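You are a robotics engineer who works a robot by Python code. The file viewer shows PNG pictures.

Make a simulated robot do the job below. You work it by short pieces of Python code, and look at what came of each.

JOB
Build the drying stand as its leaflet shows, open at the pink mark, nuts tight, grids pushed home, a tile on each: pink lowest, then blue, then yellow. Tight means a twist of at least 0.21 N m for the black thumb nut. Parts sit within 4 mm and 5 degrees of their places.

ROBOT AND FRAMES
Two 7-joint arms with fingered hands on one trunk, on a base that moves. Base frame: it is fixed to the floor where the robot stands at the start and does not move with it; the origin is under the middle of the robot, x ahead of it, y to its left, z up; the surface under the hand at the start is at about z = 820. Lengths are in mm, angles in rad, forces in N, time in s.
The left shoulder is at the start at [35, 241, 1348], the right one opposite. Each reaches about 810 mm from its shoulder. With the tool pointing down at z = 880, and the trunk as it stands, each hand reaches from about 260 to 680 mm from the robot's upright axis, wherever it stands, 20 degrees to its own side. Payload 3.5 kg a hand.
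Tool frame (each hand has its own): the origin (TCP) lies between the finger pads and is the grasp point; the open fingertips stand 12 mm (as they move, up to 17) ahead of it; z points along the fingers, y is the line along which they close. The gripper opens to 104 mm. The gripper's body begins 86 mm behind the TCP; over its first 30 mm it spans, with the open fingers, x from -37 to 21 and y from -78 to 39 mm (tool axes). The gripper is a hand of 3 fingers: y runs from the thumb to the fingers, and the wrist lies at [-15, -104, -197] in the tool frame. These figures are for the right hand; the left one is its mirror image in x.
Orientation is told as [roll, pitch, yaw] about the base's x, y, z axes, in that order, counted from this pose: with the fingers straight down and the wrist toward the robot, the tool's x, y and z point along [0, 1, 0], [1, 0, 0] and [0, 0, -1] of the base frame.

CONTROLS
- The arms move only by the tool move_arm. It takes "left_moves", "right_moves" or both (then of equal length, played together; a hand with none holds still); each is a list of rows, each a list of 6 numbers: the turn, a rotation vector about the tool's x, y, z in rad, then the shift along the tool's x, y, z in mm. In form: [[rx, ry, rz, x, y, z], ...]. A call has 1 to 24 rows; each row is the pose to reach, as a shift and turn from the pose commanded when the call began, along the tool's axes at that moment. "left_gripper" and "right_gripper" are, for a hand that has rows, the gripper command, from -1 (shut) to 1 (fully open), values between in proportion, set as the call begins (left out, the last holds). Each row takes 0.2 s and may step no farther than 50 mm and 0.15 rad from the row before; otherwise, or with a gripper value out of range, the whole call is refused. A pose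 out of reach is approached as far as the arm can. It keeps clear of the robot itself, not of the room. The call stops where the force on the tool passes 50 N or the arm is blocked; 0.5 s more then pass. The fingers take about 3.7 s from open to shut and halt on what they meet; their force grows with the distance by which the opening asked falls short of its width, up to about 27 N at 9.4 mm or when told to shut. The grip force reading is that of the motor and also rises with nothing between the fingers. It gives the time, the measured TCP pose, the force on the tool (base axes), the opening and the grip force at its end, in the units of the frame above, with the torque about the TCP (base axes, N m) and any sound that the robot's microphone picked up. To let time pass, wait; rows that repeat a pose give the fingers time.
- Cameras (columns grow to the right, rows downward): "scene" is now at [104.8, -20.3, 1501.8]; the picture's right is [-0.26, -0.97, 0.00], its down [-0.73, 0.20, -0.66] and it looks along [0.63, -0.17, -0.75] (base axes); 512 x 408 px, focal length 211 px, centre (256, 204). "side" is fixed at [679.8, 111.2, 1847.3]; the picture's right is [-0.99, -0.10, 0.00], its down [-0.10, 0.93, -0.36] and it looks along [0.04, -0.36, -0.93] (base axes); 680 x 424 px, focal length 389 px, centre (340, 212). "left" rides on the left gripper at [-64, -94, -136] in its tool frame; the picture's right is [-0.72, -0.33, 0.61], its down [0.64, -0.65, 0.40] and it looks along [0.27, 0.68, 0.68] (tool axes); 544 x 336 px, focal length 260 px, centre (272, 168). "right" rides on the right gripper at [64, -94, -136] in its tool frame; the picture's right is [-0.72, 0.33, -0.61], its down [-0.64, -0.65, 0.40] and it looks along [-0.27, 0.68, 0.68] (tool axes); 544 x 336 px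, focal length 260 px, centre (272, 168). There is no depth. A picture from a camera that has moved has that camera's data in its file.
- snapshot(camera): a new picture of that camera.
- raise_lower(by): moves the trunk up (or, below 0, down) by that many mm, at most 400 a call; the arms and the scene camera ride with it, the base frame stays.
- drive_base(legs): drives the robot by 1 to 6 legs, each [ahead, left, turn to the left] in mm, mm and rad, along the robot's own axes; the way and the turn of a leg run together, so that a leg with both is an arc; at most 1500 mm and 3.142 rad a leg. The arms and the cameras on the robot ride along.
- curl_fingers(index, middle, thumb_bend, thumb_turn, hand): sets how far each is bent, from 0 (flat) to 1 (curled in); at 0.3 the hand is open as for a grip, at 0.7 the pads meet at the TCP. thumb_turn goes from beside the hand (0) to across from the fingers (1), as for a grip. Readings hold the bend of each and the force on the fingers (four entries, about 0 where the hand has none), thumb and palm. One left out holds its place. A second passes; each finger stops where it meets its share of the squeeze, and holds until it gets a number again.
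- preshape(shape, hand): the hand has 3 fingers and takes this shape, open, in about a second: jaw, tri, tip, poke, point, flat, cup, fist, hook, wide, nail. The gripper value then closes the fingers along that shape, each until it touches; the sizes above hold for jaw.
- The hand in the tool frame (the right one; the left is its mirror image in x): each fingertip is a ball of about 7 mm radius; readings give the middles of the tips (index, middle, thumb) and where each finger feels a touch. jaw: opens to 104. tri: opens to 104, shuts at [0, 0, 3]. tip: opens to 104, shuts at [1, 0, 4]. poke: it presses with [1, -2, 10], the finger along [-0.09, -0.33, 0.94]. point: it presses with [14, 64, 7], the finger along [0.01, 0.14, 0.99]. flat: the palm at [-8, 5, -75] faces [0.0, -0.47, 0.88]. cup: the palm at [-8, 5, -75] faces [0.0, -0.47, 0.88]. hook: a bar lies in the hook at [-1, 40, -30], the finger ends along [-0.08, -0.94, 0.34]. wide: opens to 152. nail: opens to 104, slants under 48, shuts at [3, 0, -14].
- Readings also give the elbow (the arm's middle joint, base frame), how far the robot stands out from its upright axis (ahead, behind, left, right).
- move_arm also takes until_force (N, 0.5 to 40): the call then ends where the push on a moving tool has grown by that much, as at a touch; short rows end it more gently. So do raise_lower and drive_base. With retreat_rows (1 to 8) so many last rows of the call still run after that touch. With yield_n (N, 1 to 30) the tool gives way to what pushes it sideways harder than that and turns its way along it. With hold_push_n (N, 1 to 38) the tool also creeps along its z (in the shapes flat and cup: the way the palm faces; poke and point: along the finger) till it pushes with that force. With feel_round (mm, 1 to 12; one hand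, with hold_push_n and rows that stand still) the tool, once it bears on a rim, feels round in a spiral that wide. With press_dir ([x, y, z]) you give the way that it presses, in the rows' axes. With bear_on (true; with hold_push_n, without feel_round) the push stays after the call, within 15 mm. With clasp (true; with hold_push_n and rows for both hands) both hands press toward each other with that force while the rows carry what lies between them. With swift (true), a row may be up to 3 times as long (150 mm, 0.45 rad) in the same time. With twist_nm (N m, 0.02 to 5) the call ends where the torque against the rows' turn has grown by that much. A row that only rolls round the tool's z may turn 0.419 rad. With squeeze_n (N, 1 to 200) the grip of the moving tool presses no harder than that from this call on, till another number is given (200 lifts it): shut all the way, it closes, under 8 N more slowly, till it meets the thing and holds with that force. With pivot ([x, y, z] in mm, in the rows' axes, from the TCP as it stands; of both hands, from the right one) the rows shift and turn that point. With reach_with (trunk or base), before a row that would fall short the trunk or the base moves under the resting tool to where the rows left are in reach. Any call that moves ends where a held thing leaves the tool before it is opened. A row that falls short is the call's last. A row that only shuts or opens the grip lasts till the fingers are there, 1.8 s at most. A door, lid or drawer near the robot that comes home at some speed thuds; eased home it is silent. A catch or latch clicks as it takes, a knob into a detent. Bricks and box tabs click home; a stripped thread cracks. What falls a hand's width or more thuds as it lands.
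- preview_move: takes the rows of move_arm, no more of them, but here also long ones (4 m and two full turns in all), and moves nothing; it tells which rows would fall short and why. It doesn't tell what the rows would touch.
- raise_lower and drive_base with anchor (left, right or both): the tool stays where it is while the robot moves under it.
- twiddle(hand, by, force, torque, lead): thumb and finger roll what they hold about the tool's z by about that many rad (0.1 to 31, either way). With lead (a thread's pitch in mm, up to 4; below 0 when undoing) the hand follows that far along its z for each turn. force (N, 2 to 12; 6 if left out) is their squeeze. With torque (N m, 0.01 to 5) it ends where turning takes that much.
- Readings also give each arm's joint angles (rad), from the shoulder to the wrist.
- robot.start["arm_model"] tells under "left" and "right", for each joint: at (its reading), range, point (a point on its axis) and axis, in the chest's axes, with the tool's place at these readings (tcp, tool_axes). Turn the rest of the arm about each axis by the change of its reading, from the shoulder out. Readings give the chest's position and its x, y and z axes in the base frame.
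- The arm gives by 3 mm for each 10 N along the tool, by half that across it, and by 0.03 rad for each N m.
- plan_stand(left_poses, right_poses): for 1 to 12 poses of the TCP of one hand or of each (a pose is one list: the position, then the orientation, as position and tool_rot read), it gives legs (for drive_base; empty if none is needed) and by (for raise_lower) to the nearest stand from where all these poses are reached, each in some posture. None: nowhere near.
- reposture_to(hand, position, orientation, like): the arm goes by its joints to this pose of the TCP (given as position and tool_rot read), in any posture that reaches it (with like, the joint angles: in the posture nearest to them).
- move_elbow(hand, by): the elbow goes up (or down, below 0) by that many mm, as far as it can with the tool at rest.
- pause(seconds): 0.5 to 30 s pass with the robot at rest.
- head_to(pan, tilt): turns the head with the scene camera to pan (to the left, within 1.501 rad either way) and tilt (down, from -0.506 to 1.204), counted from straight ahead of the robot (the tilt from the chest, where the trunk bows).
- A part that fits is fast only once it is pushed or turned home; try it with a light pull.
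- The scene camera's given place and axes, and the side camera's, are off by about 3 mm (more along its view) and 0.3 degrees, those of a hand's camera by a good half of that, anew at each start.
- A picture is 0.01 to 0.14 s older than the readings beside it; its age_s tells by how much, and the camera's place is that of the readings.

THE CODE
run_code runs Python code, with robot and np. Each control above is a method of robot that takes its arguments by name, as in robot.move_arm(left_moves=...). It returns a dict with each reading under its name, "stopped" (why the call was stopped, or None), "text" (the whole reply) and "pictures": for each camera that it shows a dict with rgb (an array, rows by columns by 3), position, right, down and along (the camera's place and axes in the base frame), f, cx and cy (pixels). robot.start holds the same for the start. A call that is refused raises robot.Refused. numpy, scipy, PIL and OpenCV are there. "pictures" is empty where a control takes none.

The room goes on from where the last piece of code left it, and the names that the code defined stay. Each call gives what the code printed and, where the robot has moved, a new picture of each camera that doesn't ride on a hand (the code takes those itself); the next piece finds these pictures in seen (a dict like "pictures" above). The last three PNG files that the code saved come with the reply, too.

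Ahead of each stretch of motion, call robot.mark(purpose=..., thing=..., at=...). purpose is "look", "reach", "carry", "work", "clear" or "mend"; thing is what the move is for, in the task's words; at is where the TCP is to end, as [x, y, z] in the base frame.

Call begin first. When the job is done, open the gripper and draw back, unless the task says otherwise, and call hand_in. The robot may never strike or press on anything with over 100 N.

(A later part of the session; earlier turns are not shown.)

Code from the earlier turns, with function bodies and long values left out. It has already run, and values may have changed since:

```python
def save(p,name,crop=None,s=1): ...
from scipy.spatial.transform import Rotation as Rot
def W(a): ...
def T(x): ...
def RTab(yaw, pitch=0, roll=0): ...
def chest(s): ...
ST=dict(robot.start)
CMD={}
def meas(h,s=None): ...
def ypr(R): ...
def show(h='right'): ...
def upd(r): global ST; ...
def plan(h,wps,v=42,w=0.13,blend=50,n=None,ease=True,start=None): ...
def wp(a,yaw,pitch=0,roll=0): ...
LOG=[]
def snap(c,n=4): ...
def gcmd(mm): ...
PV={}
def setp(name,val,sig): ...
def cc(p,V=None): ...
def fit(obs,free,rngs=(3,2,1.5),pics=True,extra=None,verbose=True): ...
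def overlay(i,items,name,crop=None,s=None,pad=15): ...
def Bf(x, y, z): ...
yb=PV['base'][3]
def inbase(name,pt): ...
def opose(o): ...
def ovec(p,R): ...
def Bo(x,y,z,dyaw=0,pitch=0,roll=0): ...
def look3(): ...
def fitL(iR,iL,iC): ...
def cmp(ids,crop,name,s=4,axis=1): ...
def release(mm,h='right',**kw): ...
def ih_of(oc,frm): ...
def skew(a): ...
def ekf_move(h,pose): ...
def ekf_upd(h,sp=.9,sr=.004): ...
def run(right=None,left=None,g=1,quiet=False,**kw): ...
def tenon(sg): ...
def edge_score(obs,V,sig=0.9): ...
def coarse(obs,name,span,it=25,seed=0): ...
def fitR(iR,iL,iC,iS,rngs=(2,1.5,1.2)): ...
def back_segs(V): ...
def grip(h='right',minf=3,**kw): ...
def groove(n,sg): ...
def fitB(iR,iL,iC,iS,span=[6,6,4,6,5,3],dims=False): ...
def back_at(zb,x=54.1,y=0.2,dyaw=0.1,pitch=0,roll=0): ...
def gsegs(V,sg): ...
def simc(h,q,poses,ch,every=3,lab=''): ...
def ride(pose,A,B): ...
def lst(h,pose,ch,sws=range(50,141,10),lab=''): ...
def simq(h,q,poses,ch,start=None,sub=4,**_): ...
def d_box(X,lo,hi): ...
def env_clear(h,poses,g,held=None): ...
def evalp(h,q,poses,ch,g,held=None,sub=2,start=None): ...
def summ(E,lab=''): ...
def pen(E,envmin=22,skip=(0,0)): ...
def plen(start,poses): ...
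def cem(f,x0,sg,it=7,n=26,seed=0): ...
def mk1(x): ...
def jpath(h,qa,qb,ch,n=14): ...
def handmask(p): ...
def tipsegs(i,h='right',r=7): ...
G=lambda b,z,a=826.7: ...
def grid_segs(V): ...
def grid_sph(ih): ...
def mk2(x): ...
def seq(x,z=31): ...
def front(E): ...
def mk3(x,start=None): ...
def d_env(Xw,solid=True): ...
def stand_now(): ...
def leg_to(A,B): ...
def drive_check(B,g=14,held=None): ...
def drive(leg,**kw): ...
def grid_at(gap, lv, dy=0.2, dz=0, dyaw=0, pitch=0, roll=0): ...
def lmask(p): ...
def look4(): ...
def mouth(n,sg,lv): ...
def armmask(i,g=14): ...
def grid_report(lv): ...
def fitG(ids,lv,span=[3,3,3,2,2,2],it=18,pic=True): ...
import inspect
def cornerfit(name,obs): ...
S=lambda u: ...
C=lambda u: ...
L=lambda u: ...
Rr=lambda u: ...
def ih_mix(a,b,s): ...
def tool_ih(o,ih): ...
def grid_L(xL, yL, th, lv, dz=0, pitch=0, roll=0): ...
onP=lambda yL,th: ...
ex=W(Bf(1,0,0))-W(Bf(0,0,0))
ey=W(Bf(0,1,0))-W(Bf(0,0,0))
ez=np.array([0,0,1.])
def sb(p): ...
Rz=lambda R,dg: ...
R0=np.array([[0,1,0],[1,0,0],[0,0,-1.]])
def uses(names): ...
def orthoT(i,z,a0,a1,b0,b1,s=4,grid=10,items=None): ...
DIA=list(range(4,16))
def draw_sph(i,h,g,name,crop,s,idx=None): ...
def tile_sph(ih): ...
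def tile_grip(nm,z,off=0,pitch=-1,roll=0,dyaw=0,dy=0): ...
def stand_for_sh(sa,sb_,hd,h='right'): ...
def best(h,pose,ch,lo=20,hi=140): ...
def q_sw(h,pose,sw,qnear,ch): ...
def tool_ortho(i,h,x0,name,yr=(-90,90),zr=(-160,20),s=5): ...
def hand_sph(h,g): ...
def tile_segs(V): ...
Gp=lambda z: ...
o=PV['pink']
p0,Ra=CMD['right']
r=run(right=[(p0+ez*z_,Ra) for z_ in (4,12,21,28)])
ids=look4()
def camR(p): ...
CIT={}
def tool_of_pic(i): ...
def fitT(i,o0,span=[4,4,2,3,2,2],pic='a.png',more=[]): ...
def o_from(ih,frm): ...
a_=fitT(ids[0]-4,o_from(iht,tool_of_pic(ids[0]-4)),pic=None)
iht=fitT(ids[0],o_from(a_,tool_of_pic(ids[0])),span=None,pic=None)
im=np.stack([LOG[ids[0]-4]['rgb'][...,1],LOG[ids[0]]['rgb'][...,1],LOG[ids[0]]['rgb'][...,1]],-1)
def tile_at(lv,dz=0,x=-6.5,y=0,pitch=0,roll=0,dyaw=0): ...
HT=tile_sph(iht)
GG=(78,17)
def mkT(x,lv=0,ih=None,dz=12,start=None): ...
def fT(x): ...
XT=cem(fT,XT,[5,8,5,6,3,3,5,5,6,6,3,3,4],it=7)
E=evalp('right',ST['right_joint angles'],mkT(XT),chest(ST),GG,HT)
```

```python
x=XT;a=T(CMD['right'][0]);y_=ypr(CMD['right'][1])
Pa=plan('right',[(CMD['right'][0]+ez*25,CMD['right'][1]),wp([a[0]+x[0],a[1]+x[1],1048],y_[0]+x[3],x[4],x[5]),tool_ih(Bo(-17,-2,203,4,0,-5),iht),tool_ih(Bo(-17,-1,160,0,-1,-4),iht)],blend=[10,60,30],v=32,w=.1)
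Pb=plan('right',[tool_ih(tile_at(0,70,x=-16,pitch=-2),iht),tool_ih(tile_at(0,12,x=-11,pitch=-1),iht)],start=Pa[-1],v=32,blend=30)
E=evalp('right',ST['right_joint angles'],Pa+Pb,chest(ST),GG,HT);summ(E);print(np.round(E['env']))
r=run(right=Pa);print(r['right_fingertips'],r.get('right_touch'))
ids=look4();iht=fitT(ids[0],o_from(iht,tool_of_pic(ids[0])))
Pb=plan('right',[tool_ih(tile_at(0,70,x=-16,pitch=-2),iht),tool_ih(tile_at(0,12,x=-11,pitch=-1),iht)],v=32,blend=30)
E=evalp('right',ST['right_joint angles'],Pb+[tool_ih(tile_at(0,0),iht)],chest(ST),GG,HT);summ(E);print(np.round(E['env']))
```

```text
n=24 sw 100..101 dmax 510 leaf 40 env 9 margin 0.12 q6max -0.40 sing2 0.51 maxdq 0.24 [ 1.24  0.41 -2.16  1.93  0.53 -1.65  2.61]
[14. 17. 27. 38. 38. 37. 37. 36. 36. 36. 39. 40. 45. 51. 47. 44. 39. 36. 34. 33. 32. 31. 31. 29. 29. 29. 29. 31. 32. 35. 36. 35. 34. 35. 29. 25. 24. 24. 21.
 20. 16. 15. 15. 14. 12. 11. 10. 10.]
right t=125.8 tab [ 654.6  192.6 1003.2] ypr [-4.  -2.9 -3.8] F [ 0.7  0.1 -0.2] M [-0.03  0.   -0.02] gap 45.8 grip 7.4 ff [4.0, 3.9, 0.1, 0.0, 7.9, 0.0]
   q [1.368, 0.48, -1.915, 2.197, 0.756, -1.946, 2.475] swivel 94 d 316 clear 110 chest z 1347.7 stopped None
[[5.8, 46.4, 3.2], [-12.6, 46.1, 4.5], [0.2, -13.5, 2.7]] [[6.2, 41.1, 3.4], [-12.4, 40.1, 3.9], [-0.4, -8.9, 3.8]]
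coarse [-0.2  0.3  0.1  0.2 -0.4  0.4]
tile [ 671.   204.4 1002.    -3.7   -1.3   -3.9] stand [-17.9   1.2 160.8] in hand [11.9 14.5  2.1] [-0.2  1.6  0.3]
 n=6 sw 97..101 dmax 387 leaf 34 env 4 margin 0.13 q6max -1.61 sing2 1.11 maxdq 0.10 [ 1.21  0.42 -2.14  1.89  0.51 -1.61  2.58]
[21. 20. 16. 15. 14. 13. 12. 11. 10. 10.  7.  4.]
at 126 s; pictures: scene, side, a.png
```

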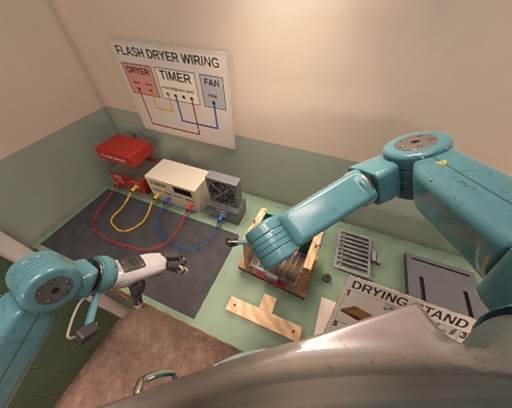

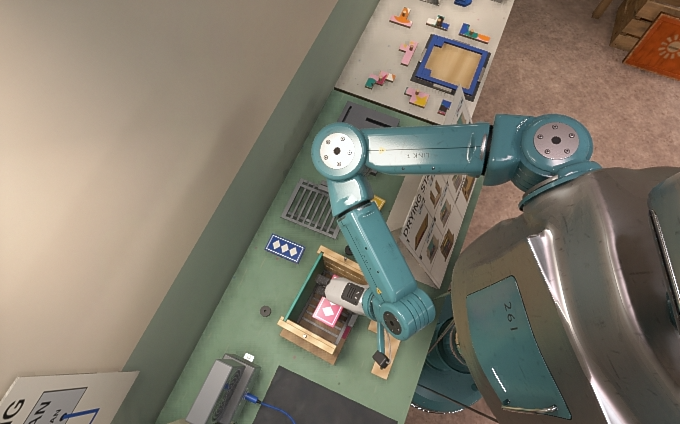

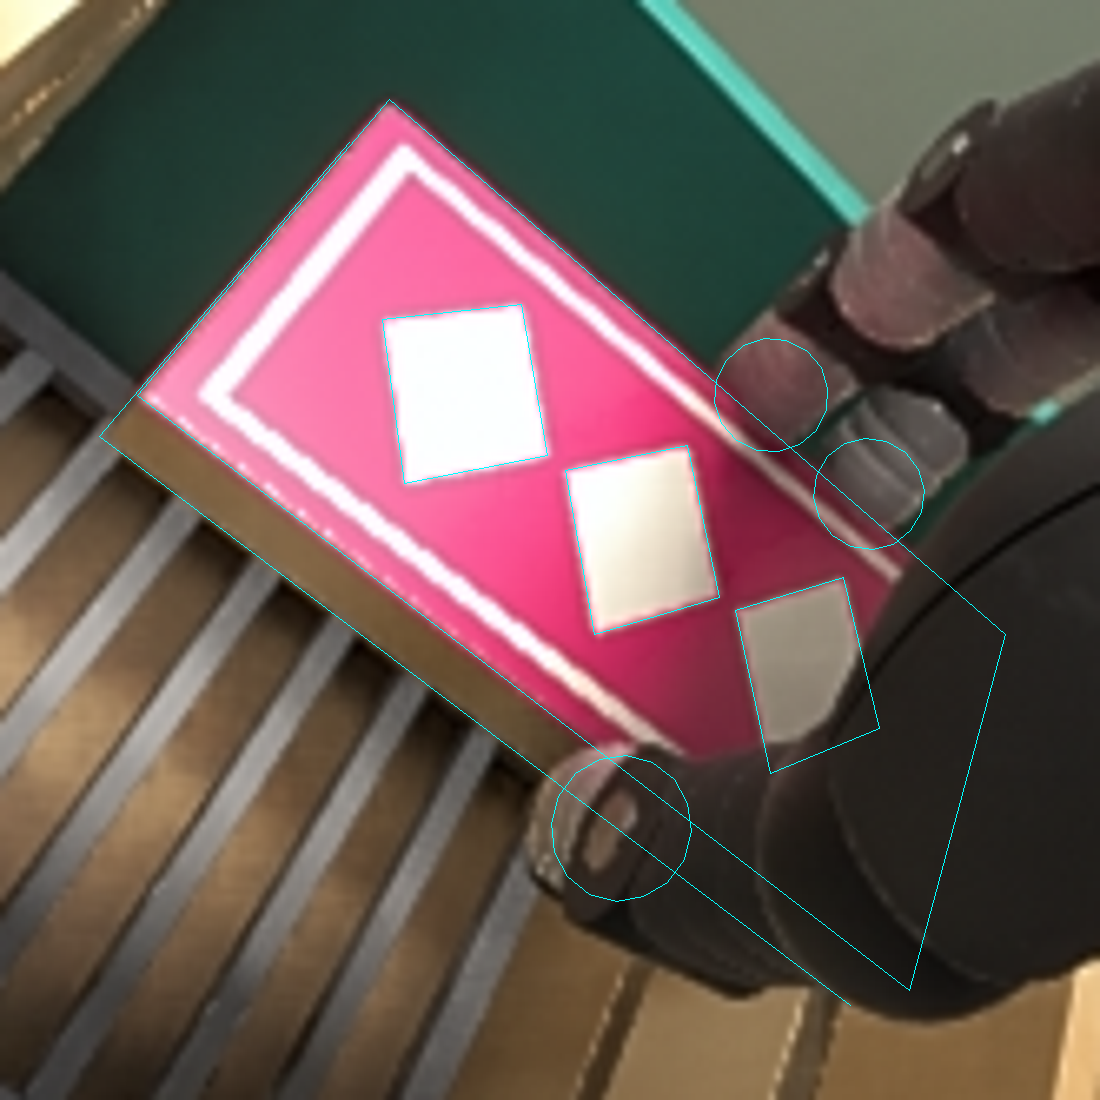

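```python
Pb=plan('right',[tool_ih(tile_at(0,70,x=-14,pitch=-1.5),iht),tool_ih(tile_at(0,9,x=-8.5,pitch=-.5),iht)],v=32,blend=30)
r=run(right=Pb)
ids=look4();armmask(ids[3]);iht=fitT(ids[0],o_from(iht,tool_of_pic(ids[0])),pic=None)
overlay(ids[0],[('th',range(18)),('gA',range(30)),('sLf',[4,5,9,10])],'a.png',crop=(60,40,400,336))
overlay(ids[3],[('th',range(16)),('gA',range(5))],'b.png')
```

```text
off by [-1.127  1.899 -0.82 ]
right t=127.2 tab [663.7 193.7 881.6] ypr [-4.7 -2.  -0. ] F [-0.8 -0.5  0.2] M [-0.04  0.02 -0.02] gap 45.8 grip 8.2 ff [4.0, 3.9, 0.1, 0.0, 7.9, 0.0]
   q [1.169, 0.443, -2.075, 1.902, 0.485, -1.667, 2.534] swivel 97 d 384 clear 33 chest z 1348.0 stopped None
coarse [ 0.2 -0.2 -0.4  0.5 -0.3  0.5]
tile [682.2 204.5 879.   -4.3  -1.   -0.4] stand [-6.7  2.1 37.7] in hand [11.5 15.3  3. ] [-0.4  0.9  0.4]
at 127 s; pictures: scene, side, a.png, b.png
```

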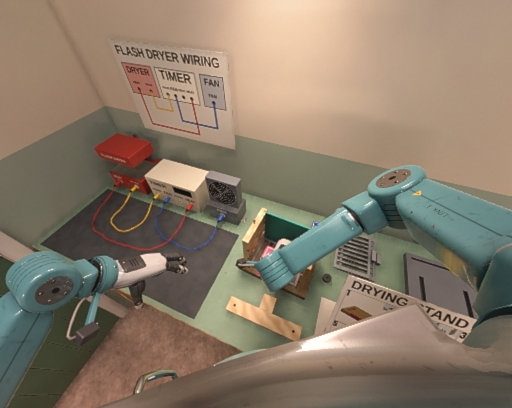

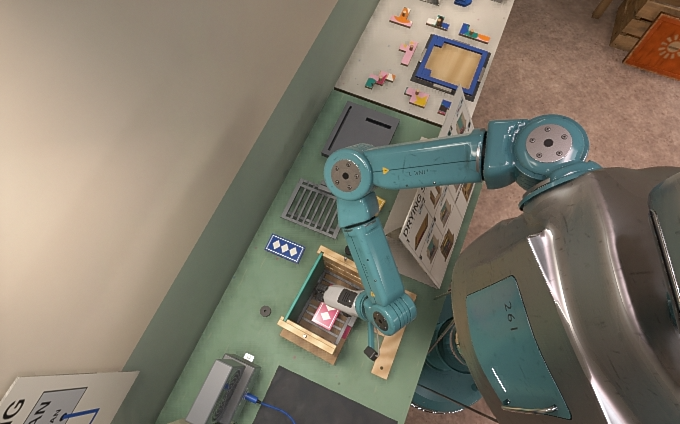

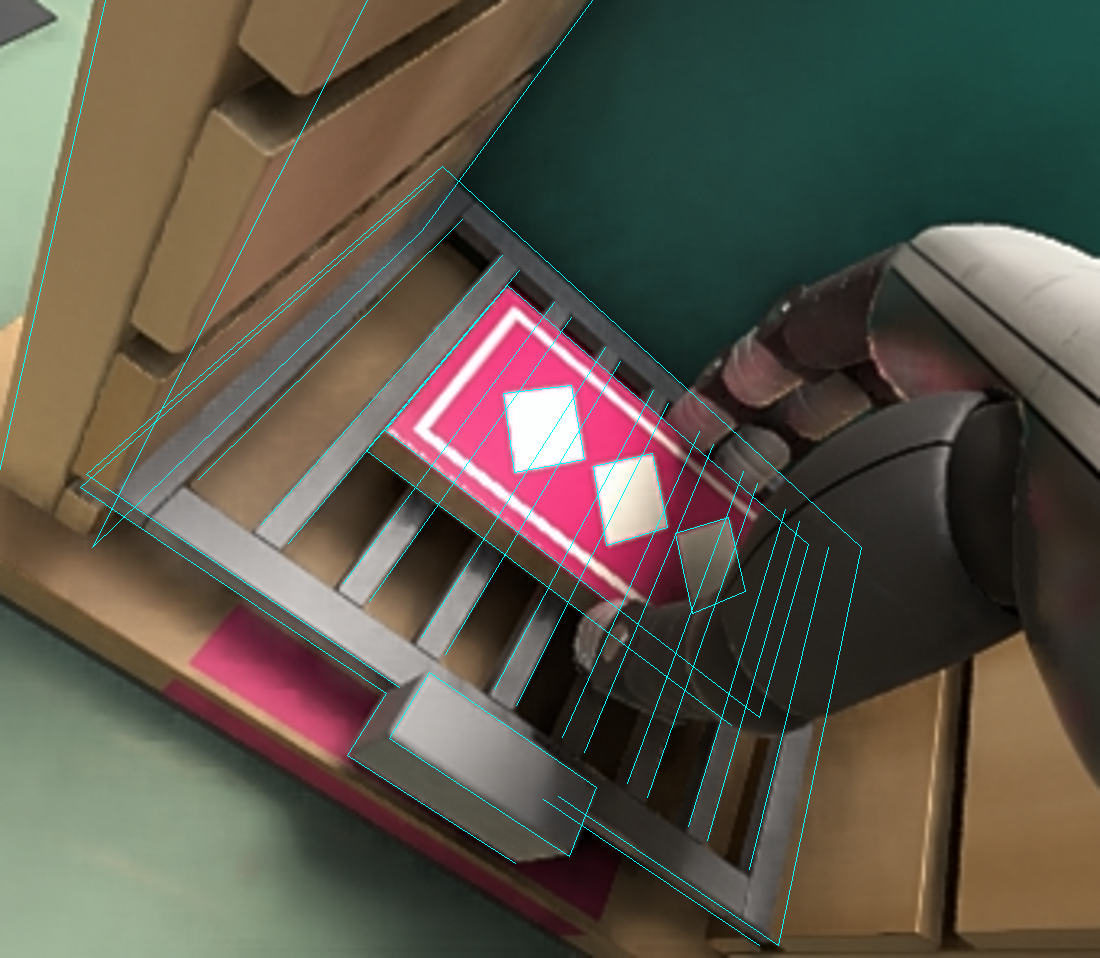

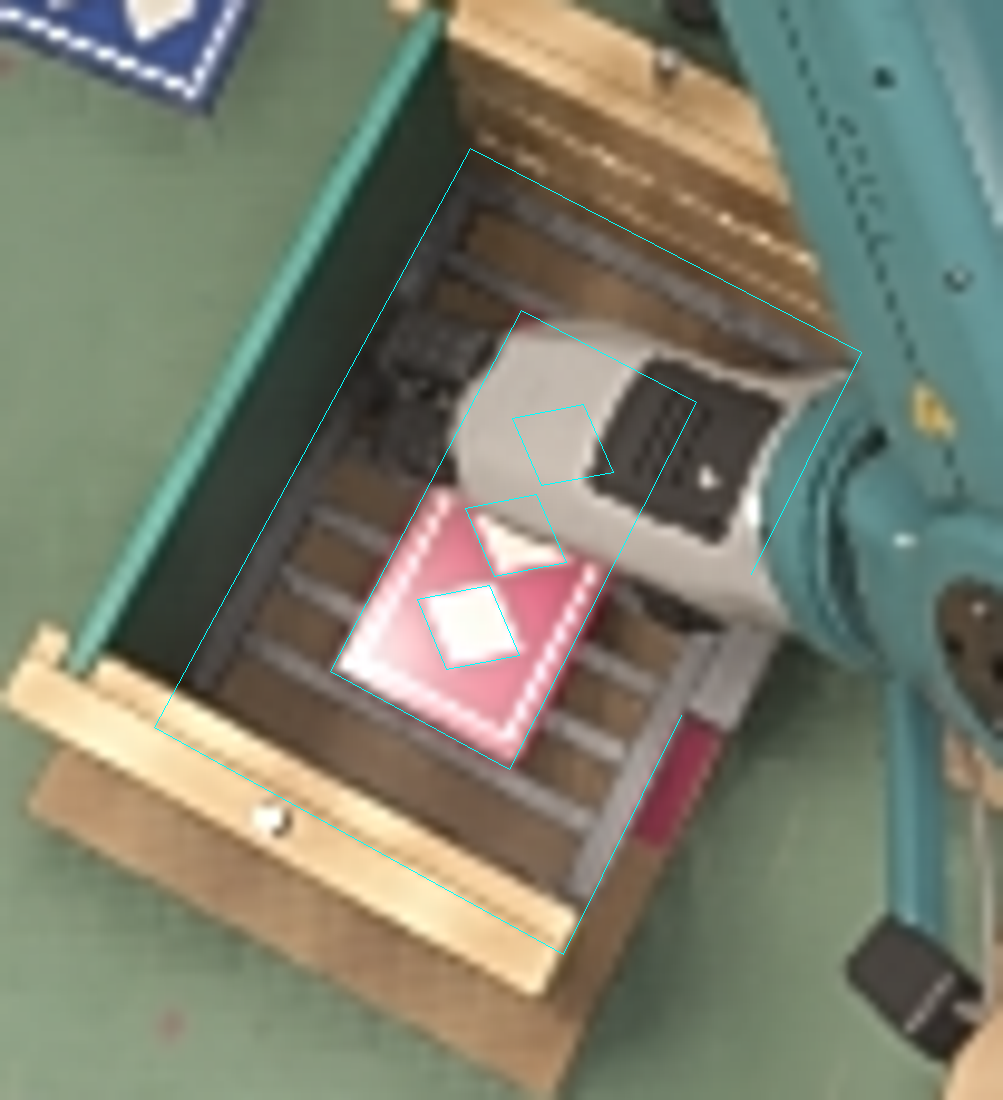

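```python
p0,Ra=CMD['right'];print(sb(p0),sb(meas('right')[0]),sb(tool_of_pic(ids[0])[0]))
r=run(right=[(p0-ez*z_-ey*y_,Ra) for z_,y_ in [(2.5,.6),(5,1),(6.8,1),(8.2,1)]],g=0,until_force=2)
i=snap('right');handmask(i);i=i['id'];iht=fitT(i,o_from(iht,tool_of_pic(i)),pic=None,span=None)
assert inbase('th',[0,0,0])[2]<32.5
robot.mark(purpose='clear',thing='pink tile',at=W(Bf(-22,-12,215)).tolist())
r=upd(robot.curl_fingers(hand='right',index=0.385,middle=0.385,thumb_bend=0.575));show();print(r['right_fingertips'],r['right_bend'],r.get('right_touch'))
ids=look4();ihx=fitT(ids[0],PV['th'])
print([np.round(ihx[1].T@(np.array(tp)-ihx[0]),1).tolist() for tp in ST['right_fingertips']])
```

```text
[-23.443 -11.313  41.062] [-24.407 -10.009  40.417] [-22.135  -9.287  40.243]
  extra {'stopped in row 4 (right hand)': "the force on the tool changed by as much as was asked; the commanded pose now lies on the row's line, as far along as the tool got"}
right t=128.9 tab [664.6 191.1 874.3] ypr [-4.7 -1.9  0.1] F [0.  0.  0.7] M [-0.02 -0.02  0.01] gap 45.6 grip 8.1 ff [4.1, 4.0, 0.0, 0.1, 8.8, 0.0]
   q [1.154, 0.445, -2.08, 1.885, 0.468, -1.651, 2.534] swivel 97 d 388 clear 28 chest z 1348.0 stopped stopped in row 4 (right hand): the force on the tool changed by as much as was asked; the commanded pose now lies on the row's line, as far along as the tool got
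tile [681.2 201.4 873.4  -4.1  -0.7   0.2] stand [-7.4 -1.  32.2] in hand [11.6 15.1  2.6] [0.1 1.2 0.6]
right t=130.0 tab [664.9 191.3 874.6] ypr [-4.6 -2.   0.1] F [ 0.9 -0.  -0.4] M [0.04 0.02 0.  ] gap 69.1 grip 0.4 ff [0.0, 0.0, 0.0, 0.0, 0.9, 0.0]
   q [1.155, 0.445, -2.08, 1.885, 0.468, -1.651, 2.534] swivel 97 d 388 clear 28 chest z 1348.0 stopped None
[[5.3, 49.1, 3.1], [-12.5, 48.8, 4.3], [-1.4, -34.7, 3.3]] [0.39, 0.39, 0.47, 1.0] [None, None, [-0.5, -38.3, 11.5]]
coarse [-4.  -0.5 -1.6  2.  -0.  -0.8]
tile [674.8 201.2 872.7  -4.    0.2   0.2] stand [-13.8  -1.7  31.5] in hand [10.9  8.6  3.1] [0.2 2.2 0.6]
[[40.4, -6.0, 1.6], [40.0, -23.8, 0.5], [-43.3, -11.8, -1.8]]
at 130 s; pictures: scene, side, a.png
```

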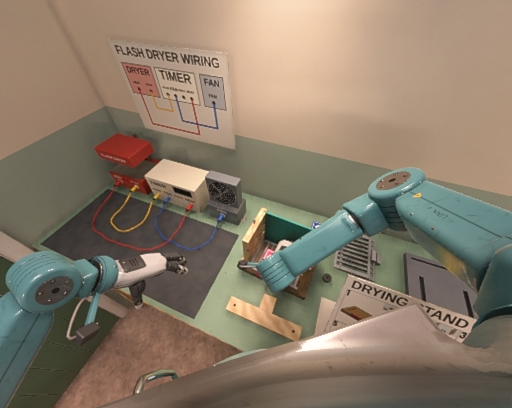

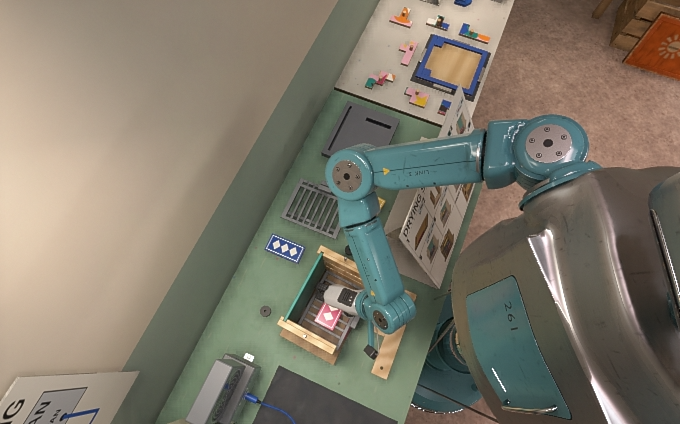

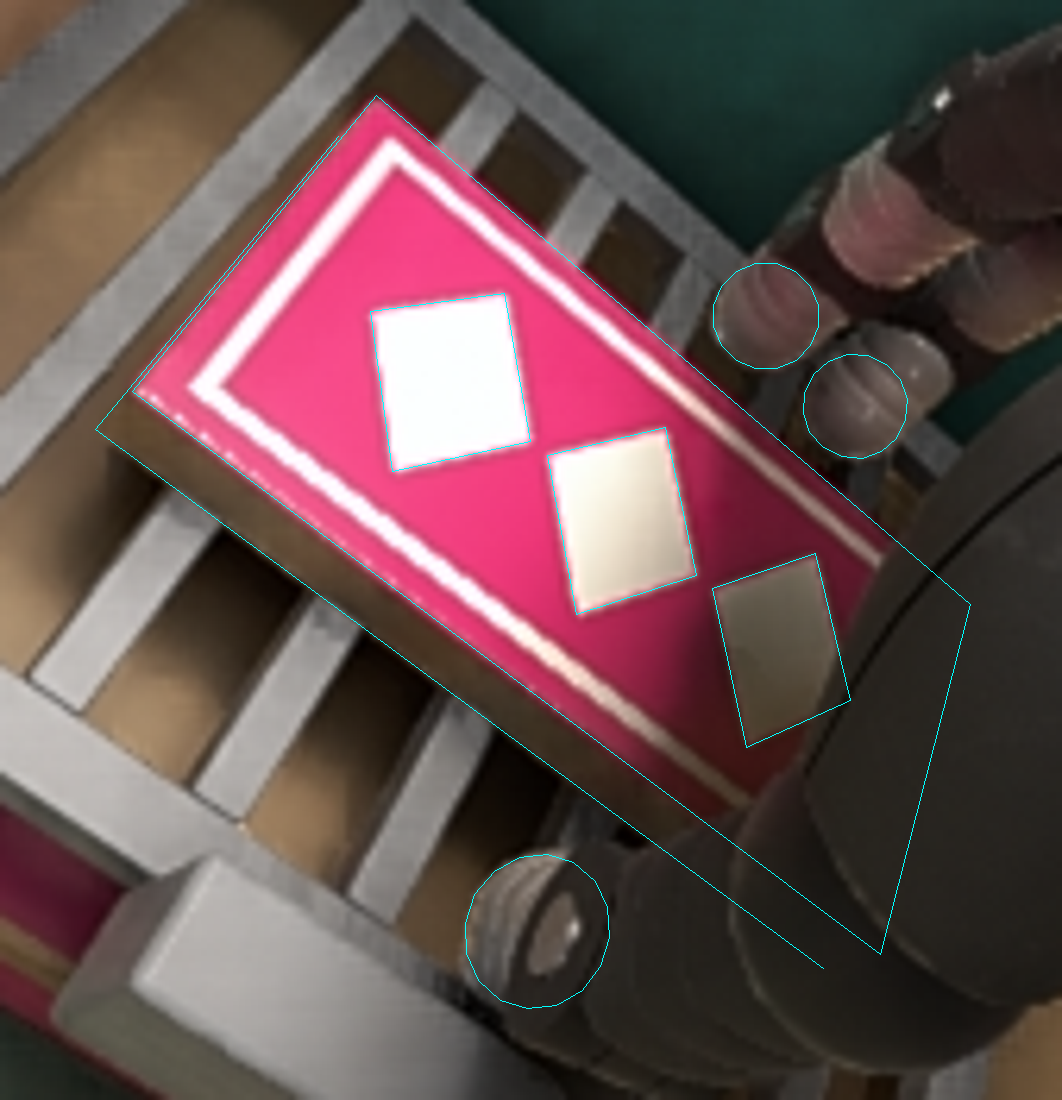

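```python
robot.mark(purpose='mend',thing='pink tile, 7 mm off the middle of its grid',at=CMD['right'][0].tolist())
r=upd(robot.curl_fingers(hand='right',thumb_bend=0.645));show();print(r['right_fingertips'],r['right_bend'],r.get('right_touch'))
ids=look4();o=PV['th'].copy();o[0]+=7;ihx=fitT(ids[0],o,span=[7,4,2,6,2,2],pic=None)
print([np.round(ihx[1].T@(np.array(tp)-ihx[0]),1).tolist() for tp in ST['right_fingertips']])
overlay(ids[0],[('th',range(18)),('gA',range(14))],'a.png',crop=(60,40,400,336))
```

```text
right t=131.3 tab [664.7 191.2 874.3] ypr [-4.6 -2.   0.1] F [0.1 0.1 0.9] M [-0.03 -0.05  0.02] gap 50.8 grip 0.1 ff [0.0, 0.3, 0.1, 0.0, 0.3, 0.0]
   q [1.154, 0.445, -2.08, 1.885, 0.468, -1.651, 2.534] swivel 97 d 388 clear 28 chest z 1348.0 stopped None
[[5.3, 49.1, 3.1], [-12.5, 48.8, 4.3], [0.2, -17.6, 2.3]] [0.39, 0.39, 0.62, 1.0] [None, None, [-0.4, -8.8, 3.1]]
coarse [-1.1  1.  -0.1  1.6 -1.  -0.7]
tile [680.6 202.3 872.8  -2.    0.2   0. ] stand [-8.1 -0.2 31.6] in hand [12.5 14.3  3. ] [0.1 2.2 2.6]
[[34.4, -8.8, 1.2], [33.4, -26.6, 0.0], [-32.4, -10.9, -0.5]]
at 131 s; pictures: scene, side, a.png
```

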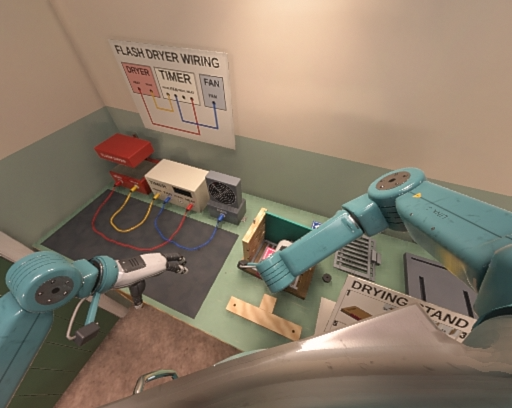

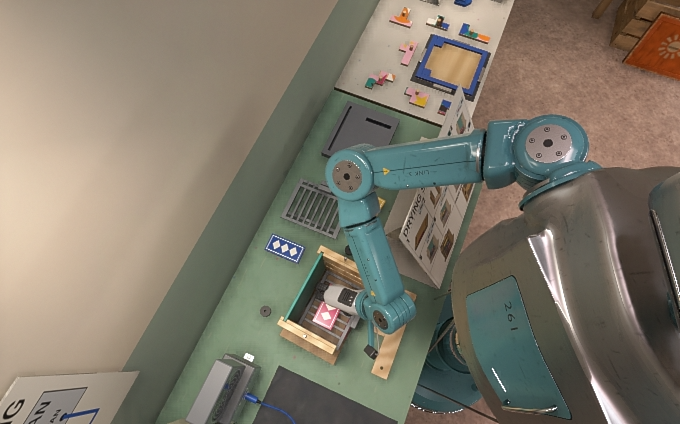

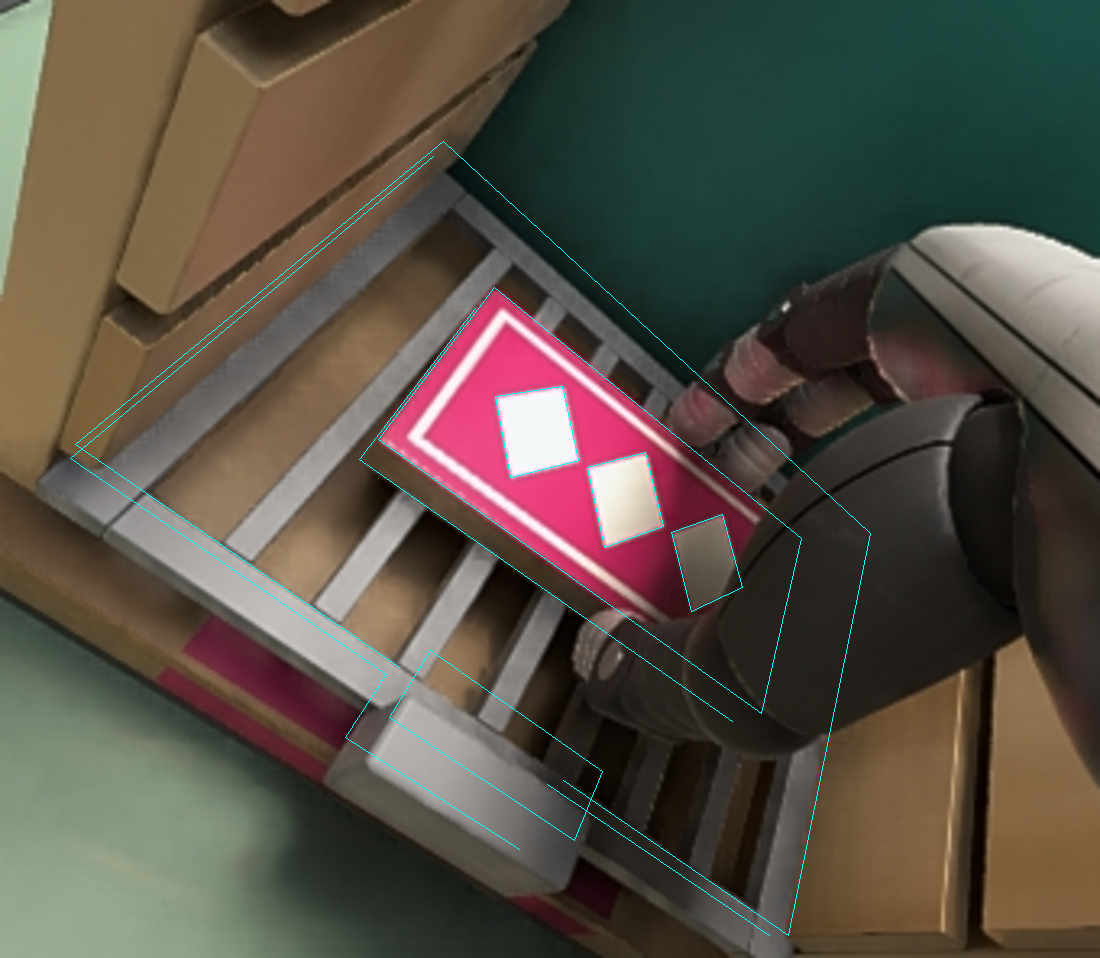

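```python
GA0=PV['gA'].copy()
def fitGrid(nm,i,o0,iS=None,span=[9,2,1,2,.5,.5]):
    setp(nm,o0,[10,3,.6,2,.4,.4]);ob=[(i,nm,[0,1,5,6,7,8,9,12,14,16,17])]
    coarse(ob,nm,span,it=15);fit(ob+([(iS,nm,[1,14,16,17])] if iS else []),[nm],rngs=(2,1.2,1),pics=False,verbose=False)
    print(i,nm,'front',np.round(inbase(nm,[0,0,0]),1),'centre',np.round(inbase(nm,[57.4,0,0]),1),'yaw %.1f'%(PV[nm][3]-yb))
for i in (ids[0]-9,ids[0]-5,ids[0]-4,ids[0]):
    print(LOG[i]['cam']);fitGrid('gA',i,GA0)
overlay(ids[0],[('th',range(18)),('gA',range(18))],'a.png',crop=(60,40,400,336))
print([np.round(sb(tool_of_pic(ids[0])[0]+tool_of_pic(ids[0])[1]@tp),1).tolist() for tp in ST['right_fingertips']])
print(ST['text'])
```

```text
right
coarse [ 0.3  0.3  0.1  0.1  0.  -0.3]
150 gA front [-62.6   1.1  20.9] centre [-5.2  1.2 21.2] yaw 0.0
right
coarse [-1.1 -0.4  1.   0.1  0.1 -0.5]
154 gA front [-63.6   0.3  21.1] centre [-6.2  0.4 21.4] yaw 0.1
right
coarse [-7.3 -0.4 -0.   0.  -0.   0.1]
155 gA front [-70.2   0.1  21.1] centre [-12.8   0.   21.4] yaw -0.1
right
coarse [-7.9 -0.1  0.9  0.1 -0.2  0.1]
159 gA front [-70.5   0.3  21. ] centre [-13.1   0.1  21.2] yaw -0.1
[[26.6, -7.6, 32.7], [26.3, -25.4, 31.5], [-40.1, -12.3, 31.2]]
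time: 131.3
left_position: [556.1, 273.0, 999.7]
left_tool_rot: [0.0, 0.002, -0.699]
left_contact_force: [0.7, 1.0, -0.5]
left_mean force: [0.14, 0.19, -0.04]
left_torque: [-0.02, 0.0, 0.02]
left_finger_gap: 103.5
left_grasp_force: 0.1
left_shape: jaw
left_bend: [0.3, 0.3, 0.3, 0.97]
left_finger forces: [0.0, 0.1, 0.1, 0.0, 0.0, 0.0]
left_fingertips: [[-5.6, 58.6, 2.5], [10.8, 58.9, 4.6], [-1.1, -59.0, 2.0]]
left_joint angles: [0.122, 0.59, -0.356, 2.267, 0.86, -1.415, -0.307]
left_elbow: [239.9, 425.8, 1093.4]
right_position: [691.2, -15.8, 874.5]
right_tool_rot: [0.003, -0.036, -0.383]
right_contact_force: [0.1, 0.1, 0.9]
right_mean force: [0.13, 0.03, 0.65]
right_torque: [-0.04, -0.04, 0.02]
right_finger_gap: 50.8
right_grasp_force: 0.1
right_shape: fingers
right_bend: [0.39, 0.39, 0.62, 1.0]
right_finger forces: [0.0, 0.3, 0.1, 0.0, 0.3, 0.0]
right_fingertips: [[5.3, 49.1, 3.1], [-12.5, 48.8, 4.3], [0.2, -17.6, 2.3]]
right_touch: [-, -, [-0.4, -8.8, 3.1]]
right_joint angles: [1.154, 0.445, -2.08, 1.885, 0.468, -1.651, 2.534]
right_elbow: [676.5, -208.6, 1206.9]
trunk travel left (down, up): [-443.0, 311.0]
robot x, y, heading: [292.7, 18.8, 0.342]
stands out: [417.0, 240.0, 471.0, 417.0]
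chest position: [308.6, 27.5, 1348.0]
chest axes: [[0.9405, 0.3372, -0.0418], [-0.3375, 0.9413, 0.0], [0.0394, 0.0141, 0.9991]]
head pan, tilt: [-0.264, 0.853]
at 131 s; pictures: a.png
```

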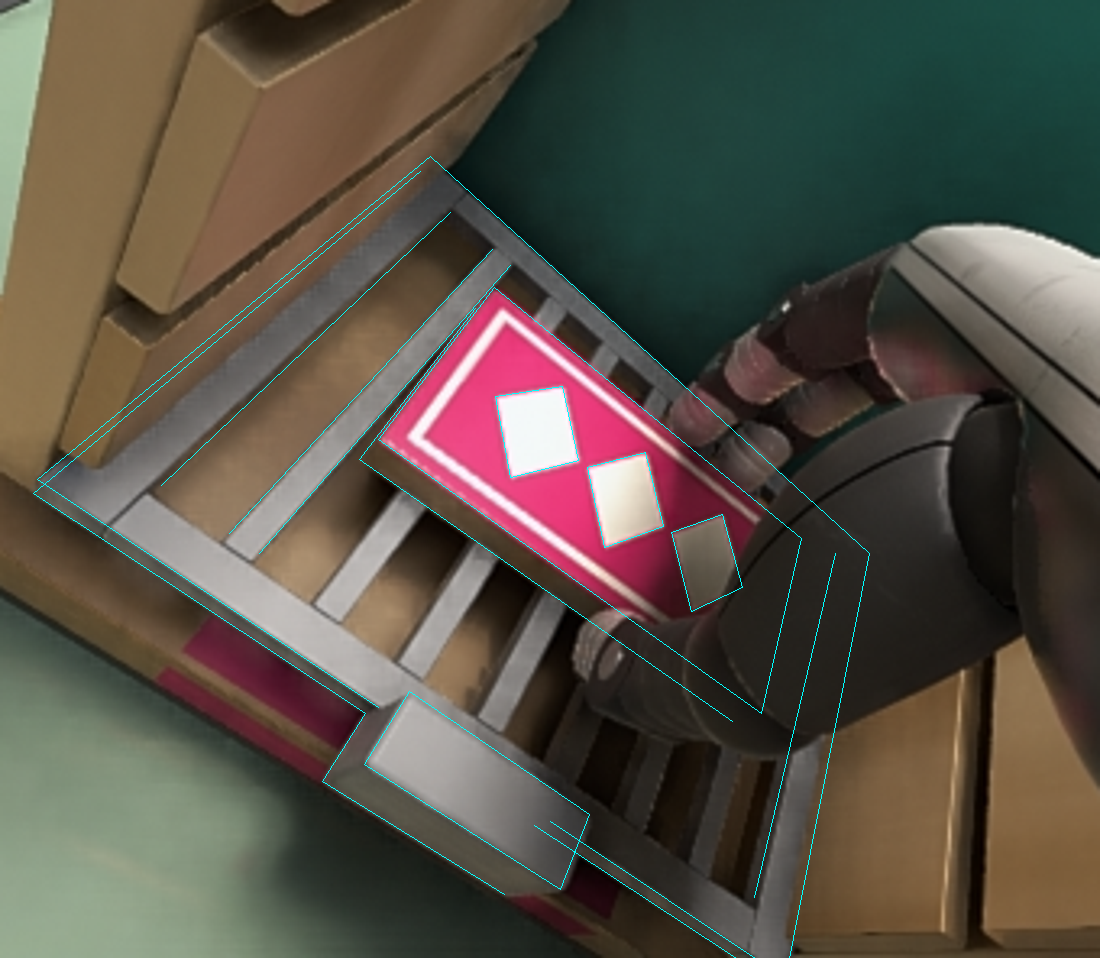

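```python
p0,Ra=CMD['right'];print(sb(p0))
robot.mark(purpose='mend',thing='pink tile and first grid',at=(p0-ex*8.4+ey*5).tolist())
r=run(right=[(p0+ex*x_+ey*y_+ez*z_,Ra) for x_,y_,z_ in [(-1,3,.8),(-1.8,5,1),(-5,5,1),(-8.6,5,1)]],g=0)
ids=look4();o=PV['th'].copy();o[0]-=6;o[3]-=2;ihx=fitT(ids[0],o,span=[5,4,2,6,2,2],pic=None);fitGrid('gA',ids[0],PV['gA'])
print([np.round(sb(tool_of_pic(ids[0])[0]+tool_of_pic(ids[0])[1]@tp),1).tolist() for tp in ST['right_fingertips']])
overlay(ids[0],[('th',range(18)),('gA',range(18))],'a.png',crop=(60,40,400,336))
```

```text
[-23.255 -12.5    33.08 ]
right t=132.7 tab [656.  196.4 876. ] ypr [-4.7 -2.1  0.2] F [-0.3  1.1  0.6] M [-0.01 -0.01 -0.01] gap 47.1 grip 2.7 ff [0.6, 2.5, 0.0, 0.0, 3.1, 0.0]
   q [1.143, 0.421, -2.068, 1.887, 0.473, -1.681, 2.543] swivel 95 d 387 clear 29 chest z 1348.0 stopped None
coarse [ 0.4  4.  -1.6 -2.4  1.  -0.6]
tile [674.  207.6 872.9  -5.8   1.9   0.1] stand [-15.1   4.6  31.7] in hand [12.5 17.2  4.3] [-0.1  3.9 -1.2]
coarse [-0.5  1.6  0.9  0.4 -0.1 -0.1]
163 gA front [-71.1   2.   21.8] centre [-13.7   2.1  22. ] yaw 0.1
[[15.3, -1.9, 33.3], [14.6, -19.2, 32.9], [-46.1, -7.1, 32.6]]
at 133 s; pictures: scene, side, a.png
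```

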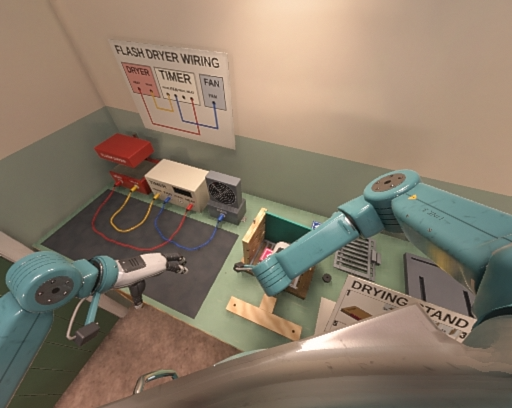

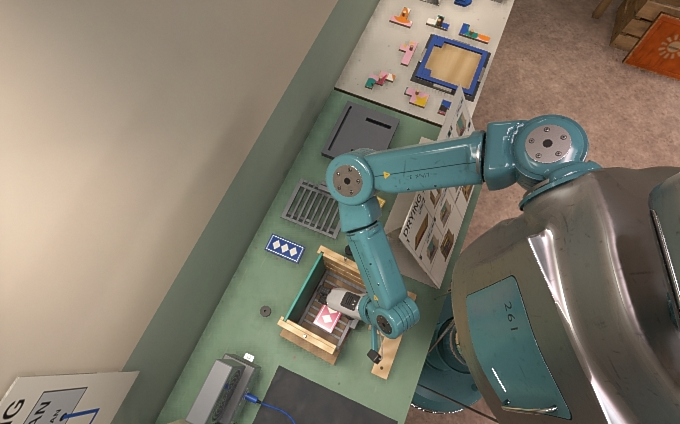

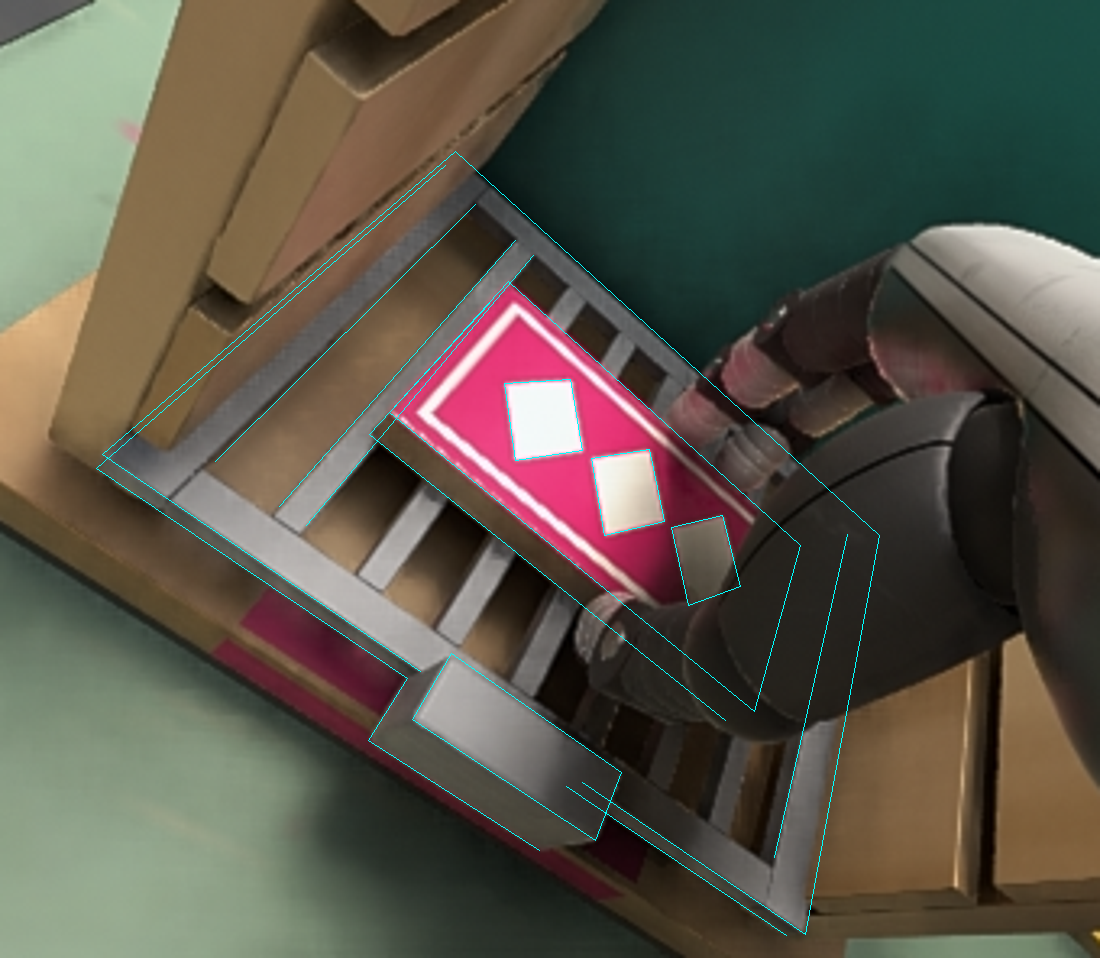

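```python
p0,Ra=CMD['right']
Rv=lambda R,dg:Rot.from_euler('z',np.radians(dg)).as_matrix()@R
r=run(right=[(p0+ex*.3-ey*1.6-ez*.2,Rv(Ra,.6)),(p0+ex*.7-ey*3.3-ez*.5,Rv(Ra,1.3))],g=0);print(r['right_bend'])
r=upd(robot.curl_fingers(hand='right',thumb_bend=0.605));show();print(r['right_fingertips'],r['right_bend'],r.get('right_touch'))
ids=look4();o=PV['th'].copy();o[1]-=3;ihx=fitT(ids[0],o,span=[6,4,2,6,2,2],pic=None);fitGrid('gA',ids[0],PV['gA'])
print([np.round(sb(tool_of_pic(ids[0])[0]+tool_of_pic(ids[0])[1]@tp),1).tolist() for tp in ST['right_fingertips']])
overlay(ids[0],[('th',range(18)),('gA',range(18))],'a.png',crop=(60,40,400,336))
```

```text
off by [-1.182  0.585  1.961]
right t=133.4 tab [655.7 194.  876.8] ypr [-3.3 -2.1  0.2] F [-0.3  0.   0.1] M [-0.01  0.01 -0.02] gap 47.1 grip 2.8 ff [0.7, 2.4, 0.0, 0.0, 3.2, 0.0]
   q [1.148, 0.433, -2.08, 1.902, 0.456, -1.67, 2.532] swivel 96 d 384 clear 27 chest z 1348.0 stopped None
[0.38, 0.39, 0.65, 1.0]
right t=134.3 tab [656.  194.1 876.6] ypr [-3.4 -2.1  0.2] F [-0.   0.4 -0.2] M [-0.03 -0.04  0.02] gap 54.9 grip 0.1 ff [0.0, 0.0, 0.0, 0.1, 0.0, 0.0]
   q [1.148, 0.433, -2.08, 1.901, 0.456, -1.67, 2.532] swivel 96 d 384 clear 27 chest z 1348.0 stopped None
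[[6.2, 47.8, 3.7], [-10.9, 48.9, 3.7], [0.4, -22.3, 3.1]] [0.39, 0.38, 0.52, 1.0] None
coarse [-1.3  1.  -0.5  1.6 -0.7  0.2]
tile [673.  205.4 872.1  -4.4   0.1   0.1] stand [-16.    2.3  30.9] in hand [12.3 15.7  5.1] [-0.   2.2 -1.1]
coarse [-0.1  0.2  0.2  0.1 -0.4 -0.2]
167 gA front [-71.2   2.2  22. ] centre [-13.8   2.2  22.1] yaw 0.0
[[16.1, -3.2, 33.5], [17.5, -20.3, 33.5], [-53.9, -10.2, 31.5]]
at 134 s; pictures: scene, side, a.png
```

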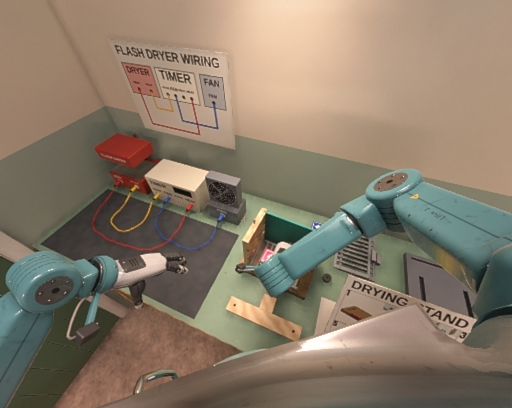

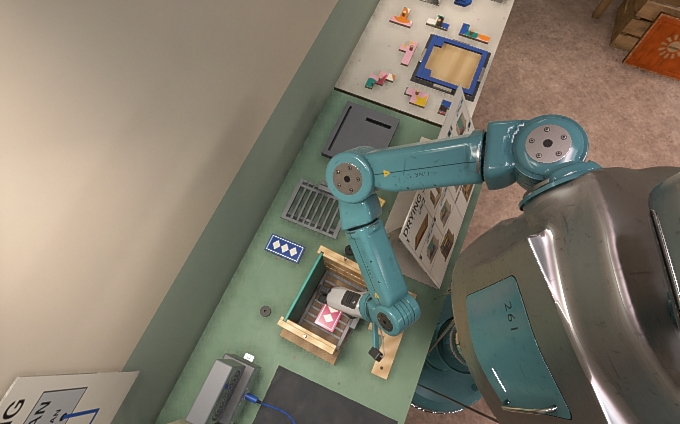

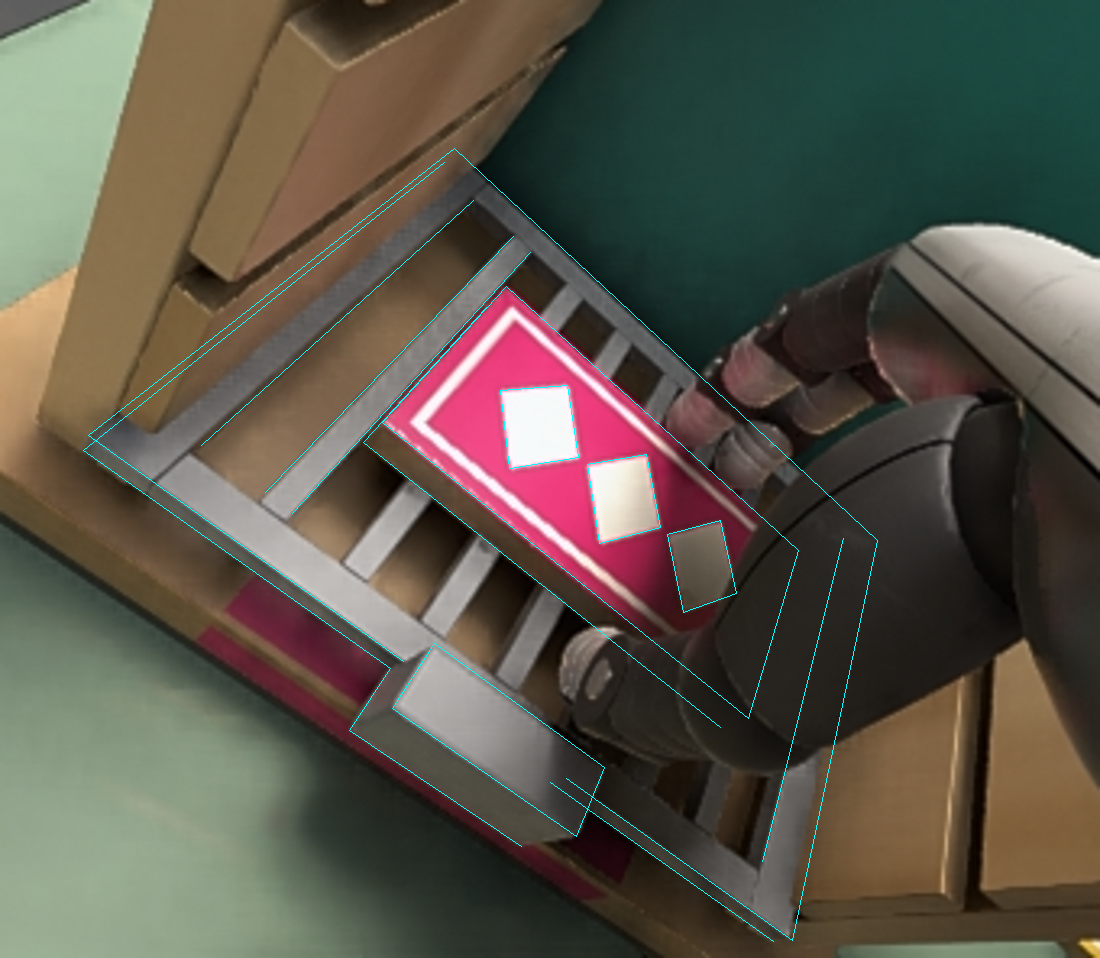

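```python
p0,Ra=CMD['right'];y_=ypr(Ra);Rb=RTab(y_[0],-.6,y_[2])
robot.mark(purpose='mend',thing='first grid pushed home again',at=(p0+ex*11-ez*5).tolist())
r=run(right=[(p0+ex*1.8-ez*1.5,RTab(y_[0],-1.2,y_[2])),(p0+ex*1.8-ez*4.5,Rb),(p0+ex*1.8-ez*7,Rb)],g=0);print(r['right_fingertips'],r.get('right_touch'))
p0,Ra=CMD['right']
r=run(right=[(p0+ex*x_,Ra) for x_ in (0.5,2,4,6,8,9.5)],g=0,hold_push_n=3);print(r['right_fingertips'],r.get('right_touch'))
ids=look4();o=PV['th'].copy();o[0]+=7;ihx=fitT(ids[0],o,span=[8,4,2,6,2,2],pic=None);fitGrid('gA',ids[0],GA0)
print([np.round(sb(tool_of_pic(ids[0])[0]+tool_of_pic(ids[0])[1]@tp),1).tolist() for tp in ST['right_fingertips']])
overlay(ids[0],[('th',range(18)),('gA',range(18))],'a.png',crop=(60,40,400,336))
```

```text
off by [-0.428  1.893  5.96 ]
right t=135.3 tab [658.2 195.2 873.8] ypr [-3.4 -0.9  0.3] F [-2.7 -0.8 10.9] M [-0.05  0.09 -0.07] gap 54.4 grip 5.5 ff [0.0, 2.0, 0.0, 0.0, 9.5, 0.0]
   q [1.145, 0.445, -2.072, 1.887, 0.461, -1.635, 2.517] swivel 96 d 387 clear 28 chest z 1349.7 stopped None
[[6.2, 47.8, 3.7], [-10.9, 48.9, 3.7], [0.0, -21.0, 1.5]] [None, [-8.7, 49.6, 12.3], [-3.8, -21.8, 10.5]]
  extra {'stopped in row 5 (right hand)': 'the held thing left the tool; the commanded pose is now the measured one'}
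right t=136.8 tab [663.5 192.6 874.3] ypr [-3.4 -0.9  0.1] F [0.1 0.4 0.5] M [ 0.    0.02 -0.01] gap 53.5 grip 0.3 ff [0.0, 0.0, 0.1, 0.0, 0.3, 0.1]
   q [1.15, 0.456, -2.07, 1.888, 0.461, -1.63, 2.506] swivel 97 d 387 clear 28 chest z 1349.5 stopped stopped in row 5 (right hand): the held thing left the tool; the commanded pose is now the measured one
[[6.2, 47.8, 3.7], [-11.6, 48.9, 3.4], [0.6, -19.8, 3.1]] [None, None, [-1.7, -22.1, 11.3]]
coarse [-3.9 -0.5 -0.4  0.8 -1.1  0.2]
tile [676.1 204.9 871.7  -3.7   0.   -0.1] stand [-12.8   2.1  30.5] in hand [12.3 12.3  2. ] [-0.1  1.1 -0.3]
coarse [-6.8  1.6  0.8  0.2 -0.4 -0.2]
171 gA front [-69.4   1.6  20.8] centre [-12.    1.8  21.1] yaw 0.2
[[22.7, -3.5, 29.4], [24.1, -21.3, 29.7], [-44.8, -10.2, 28.8]]
at 137 s; pictures: scene, side, a.png
```

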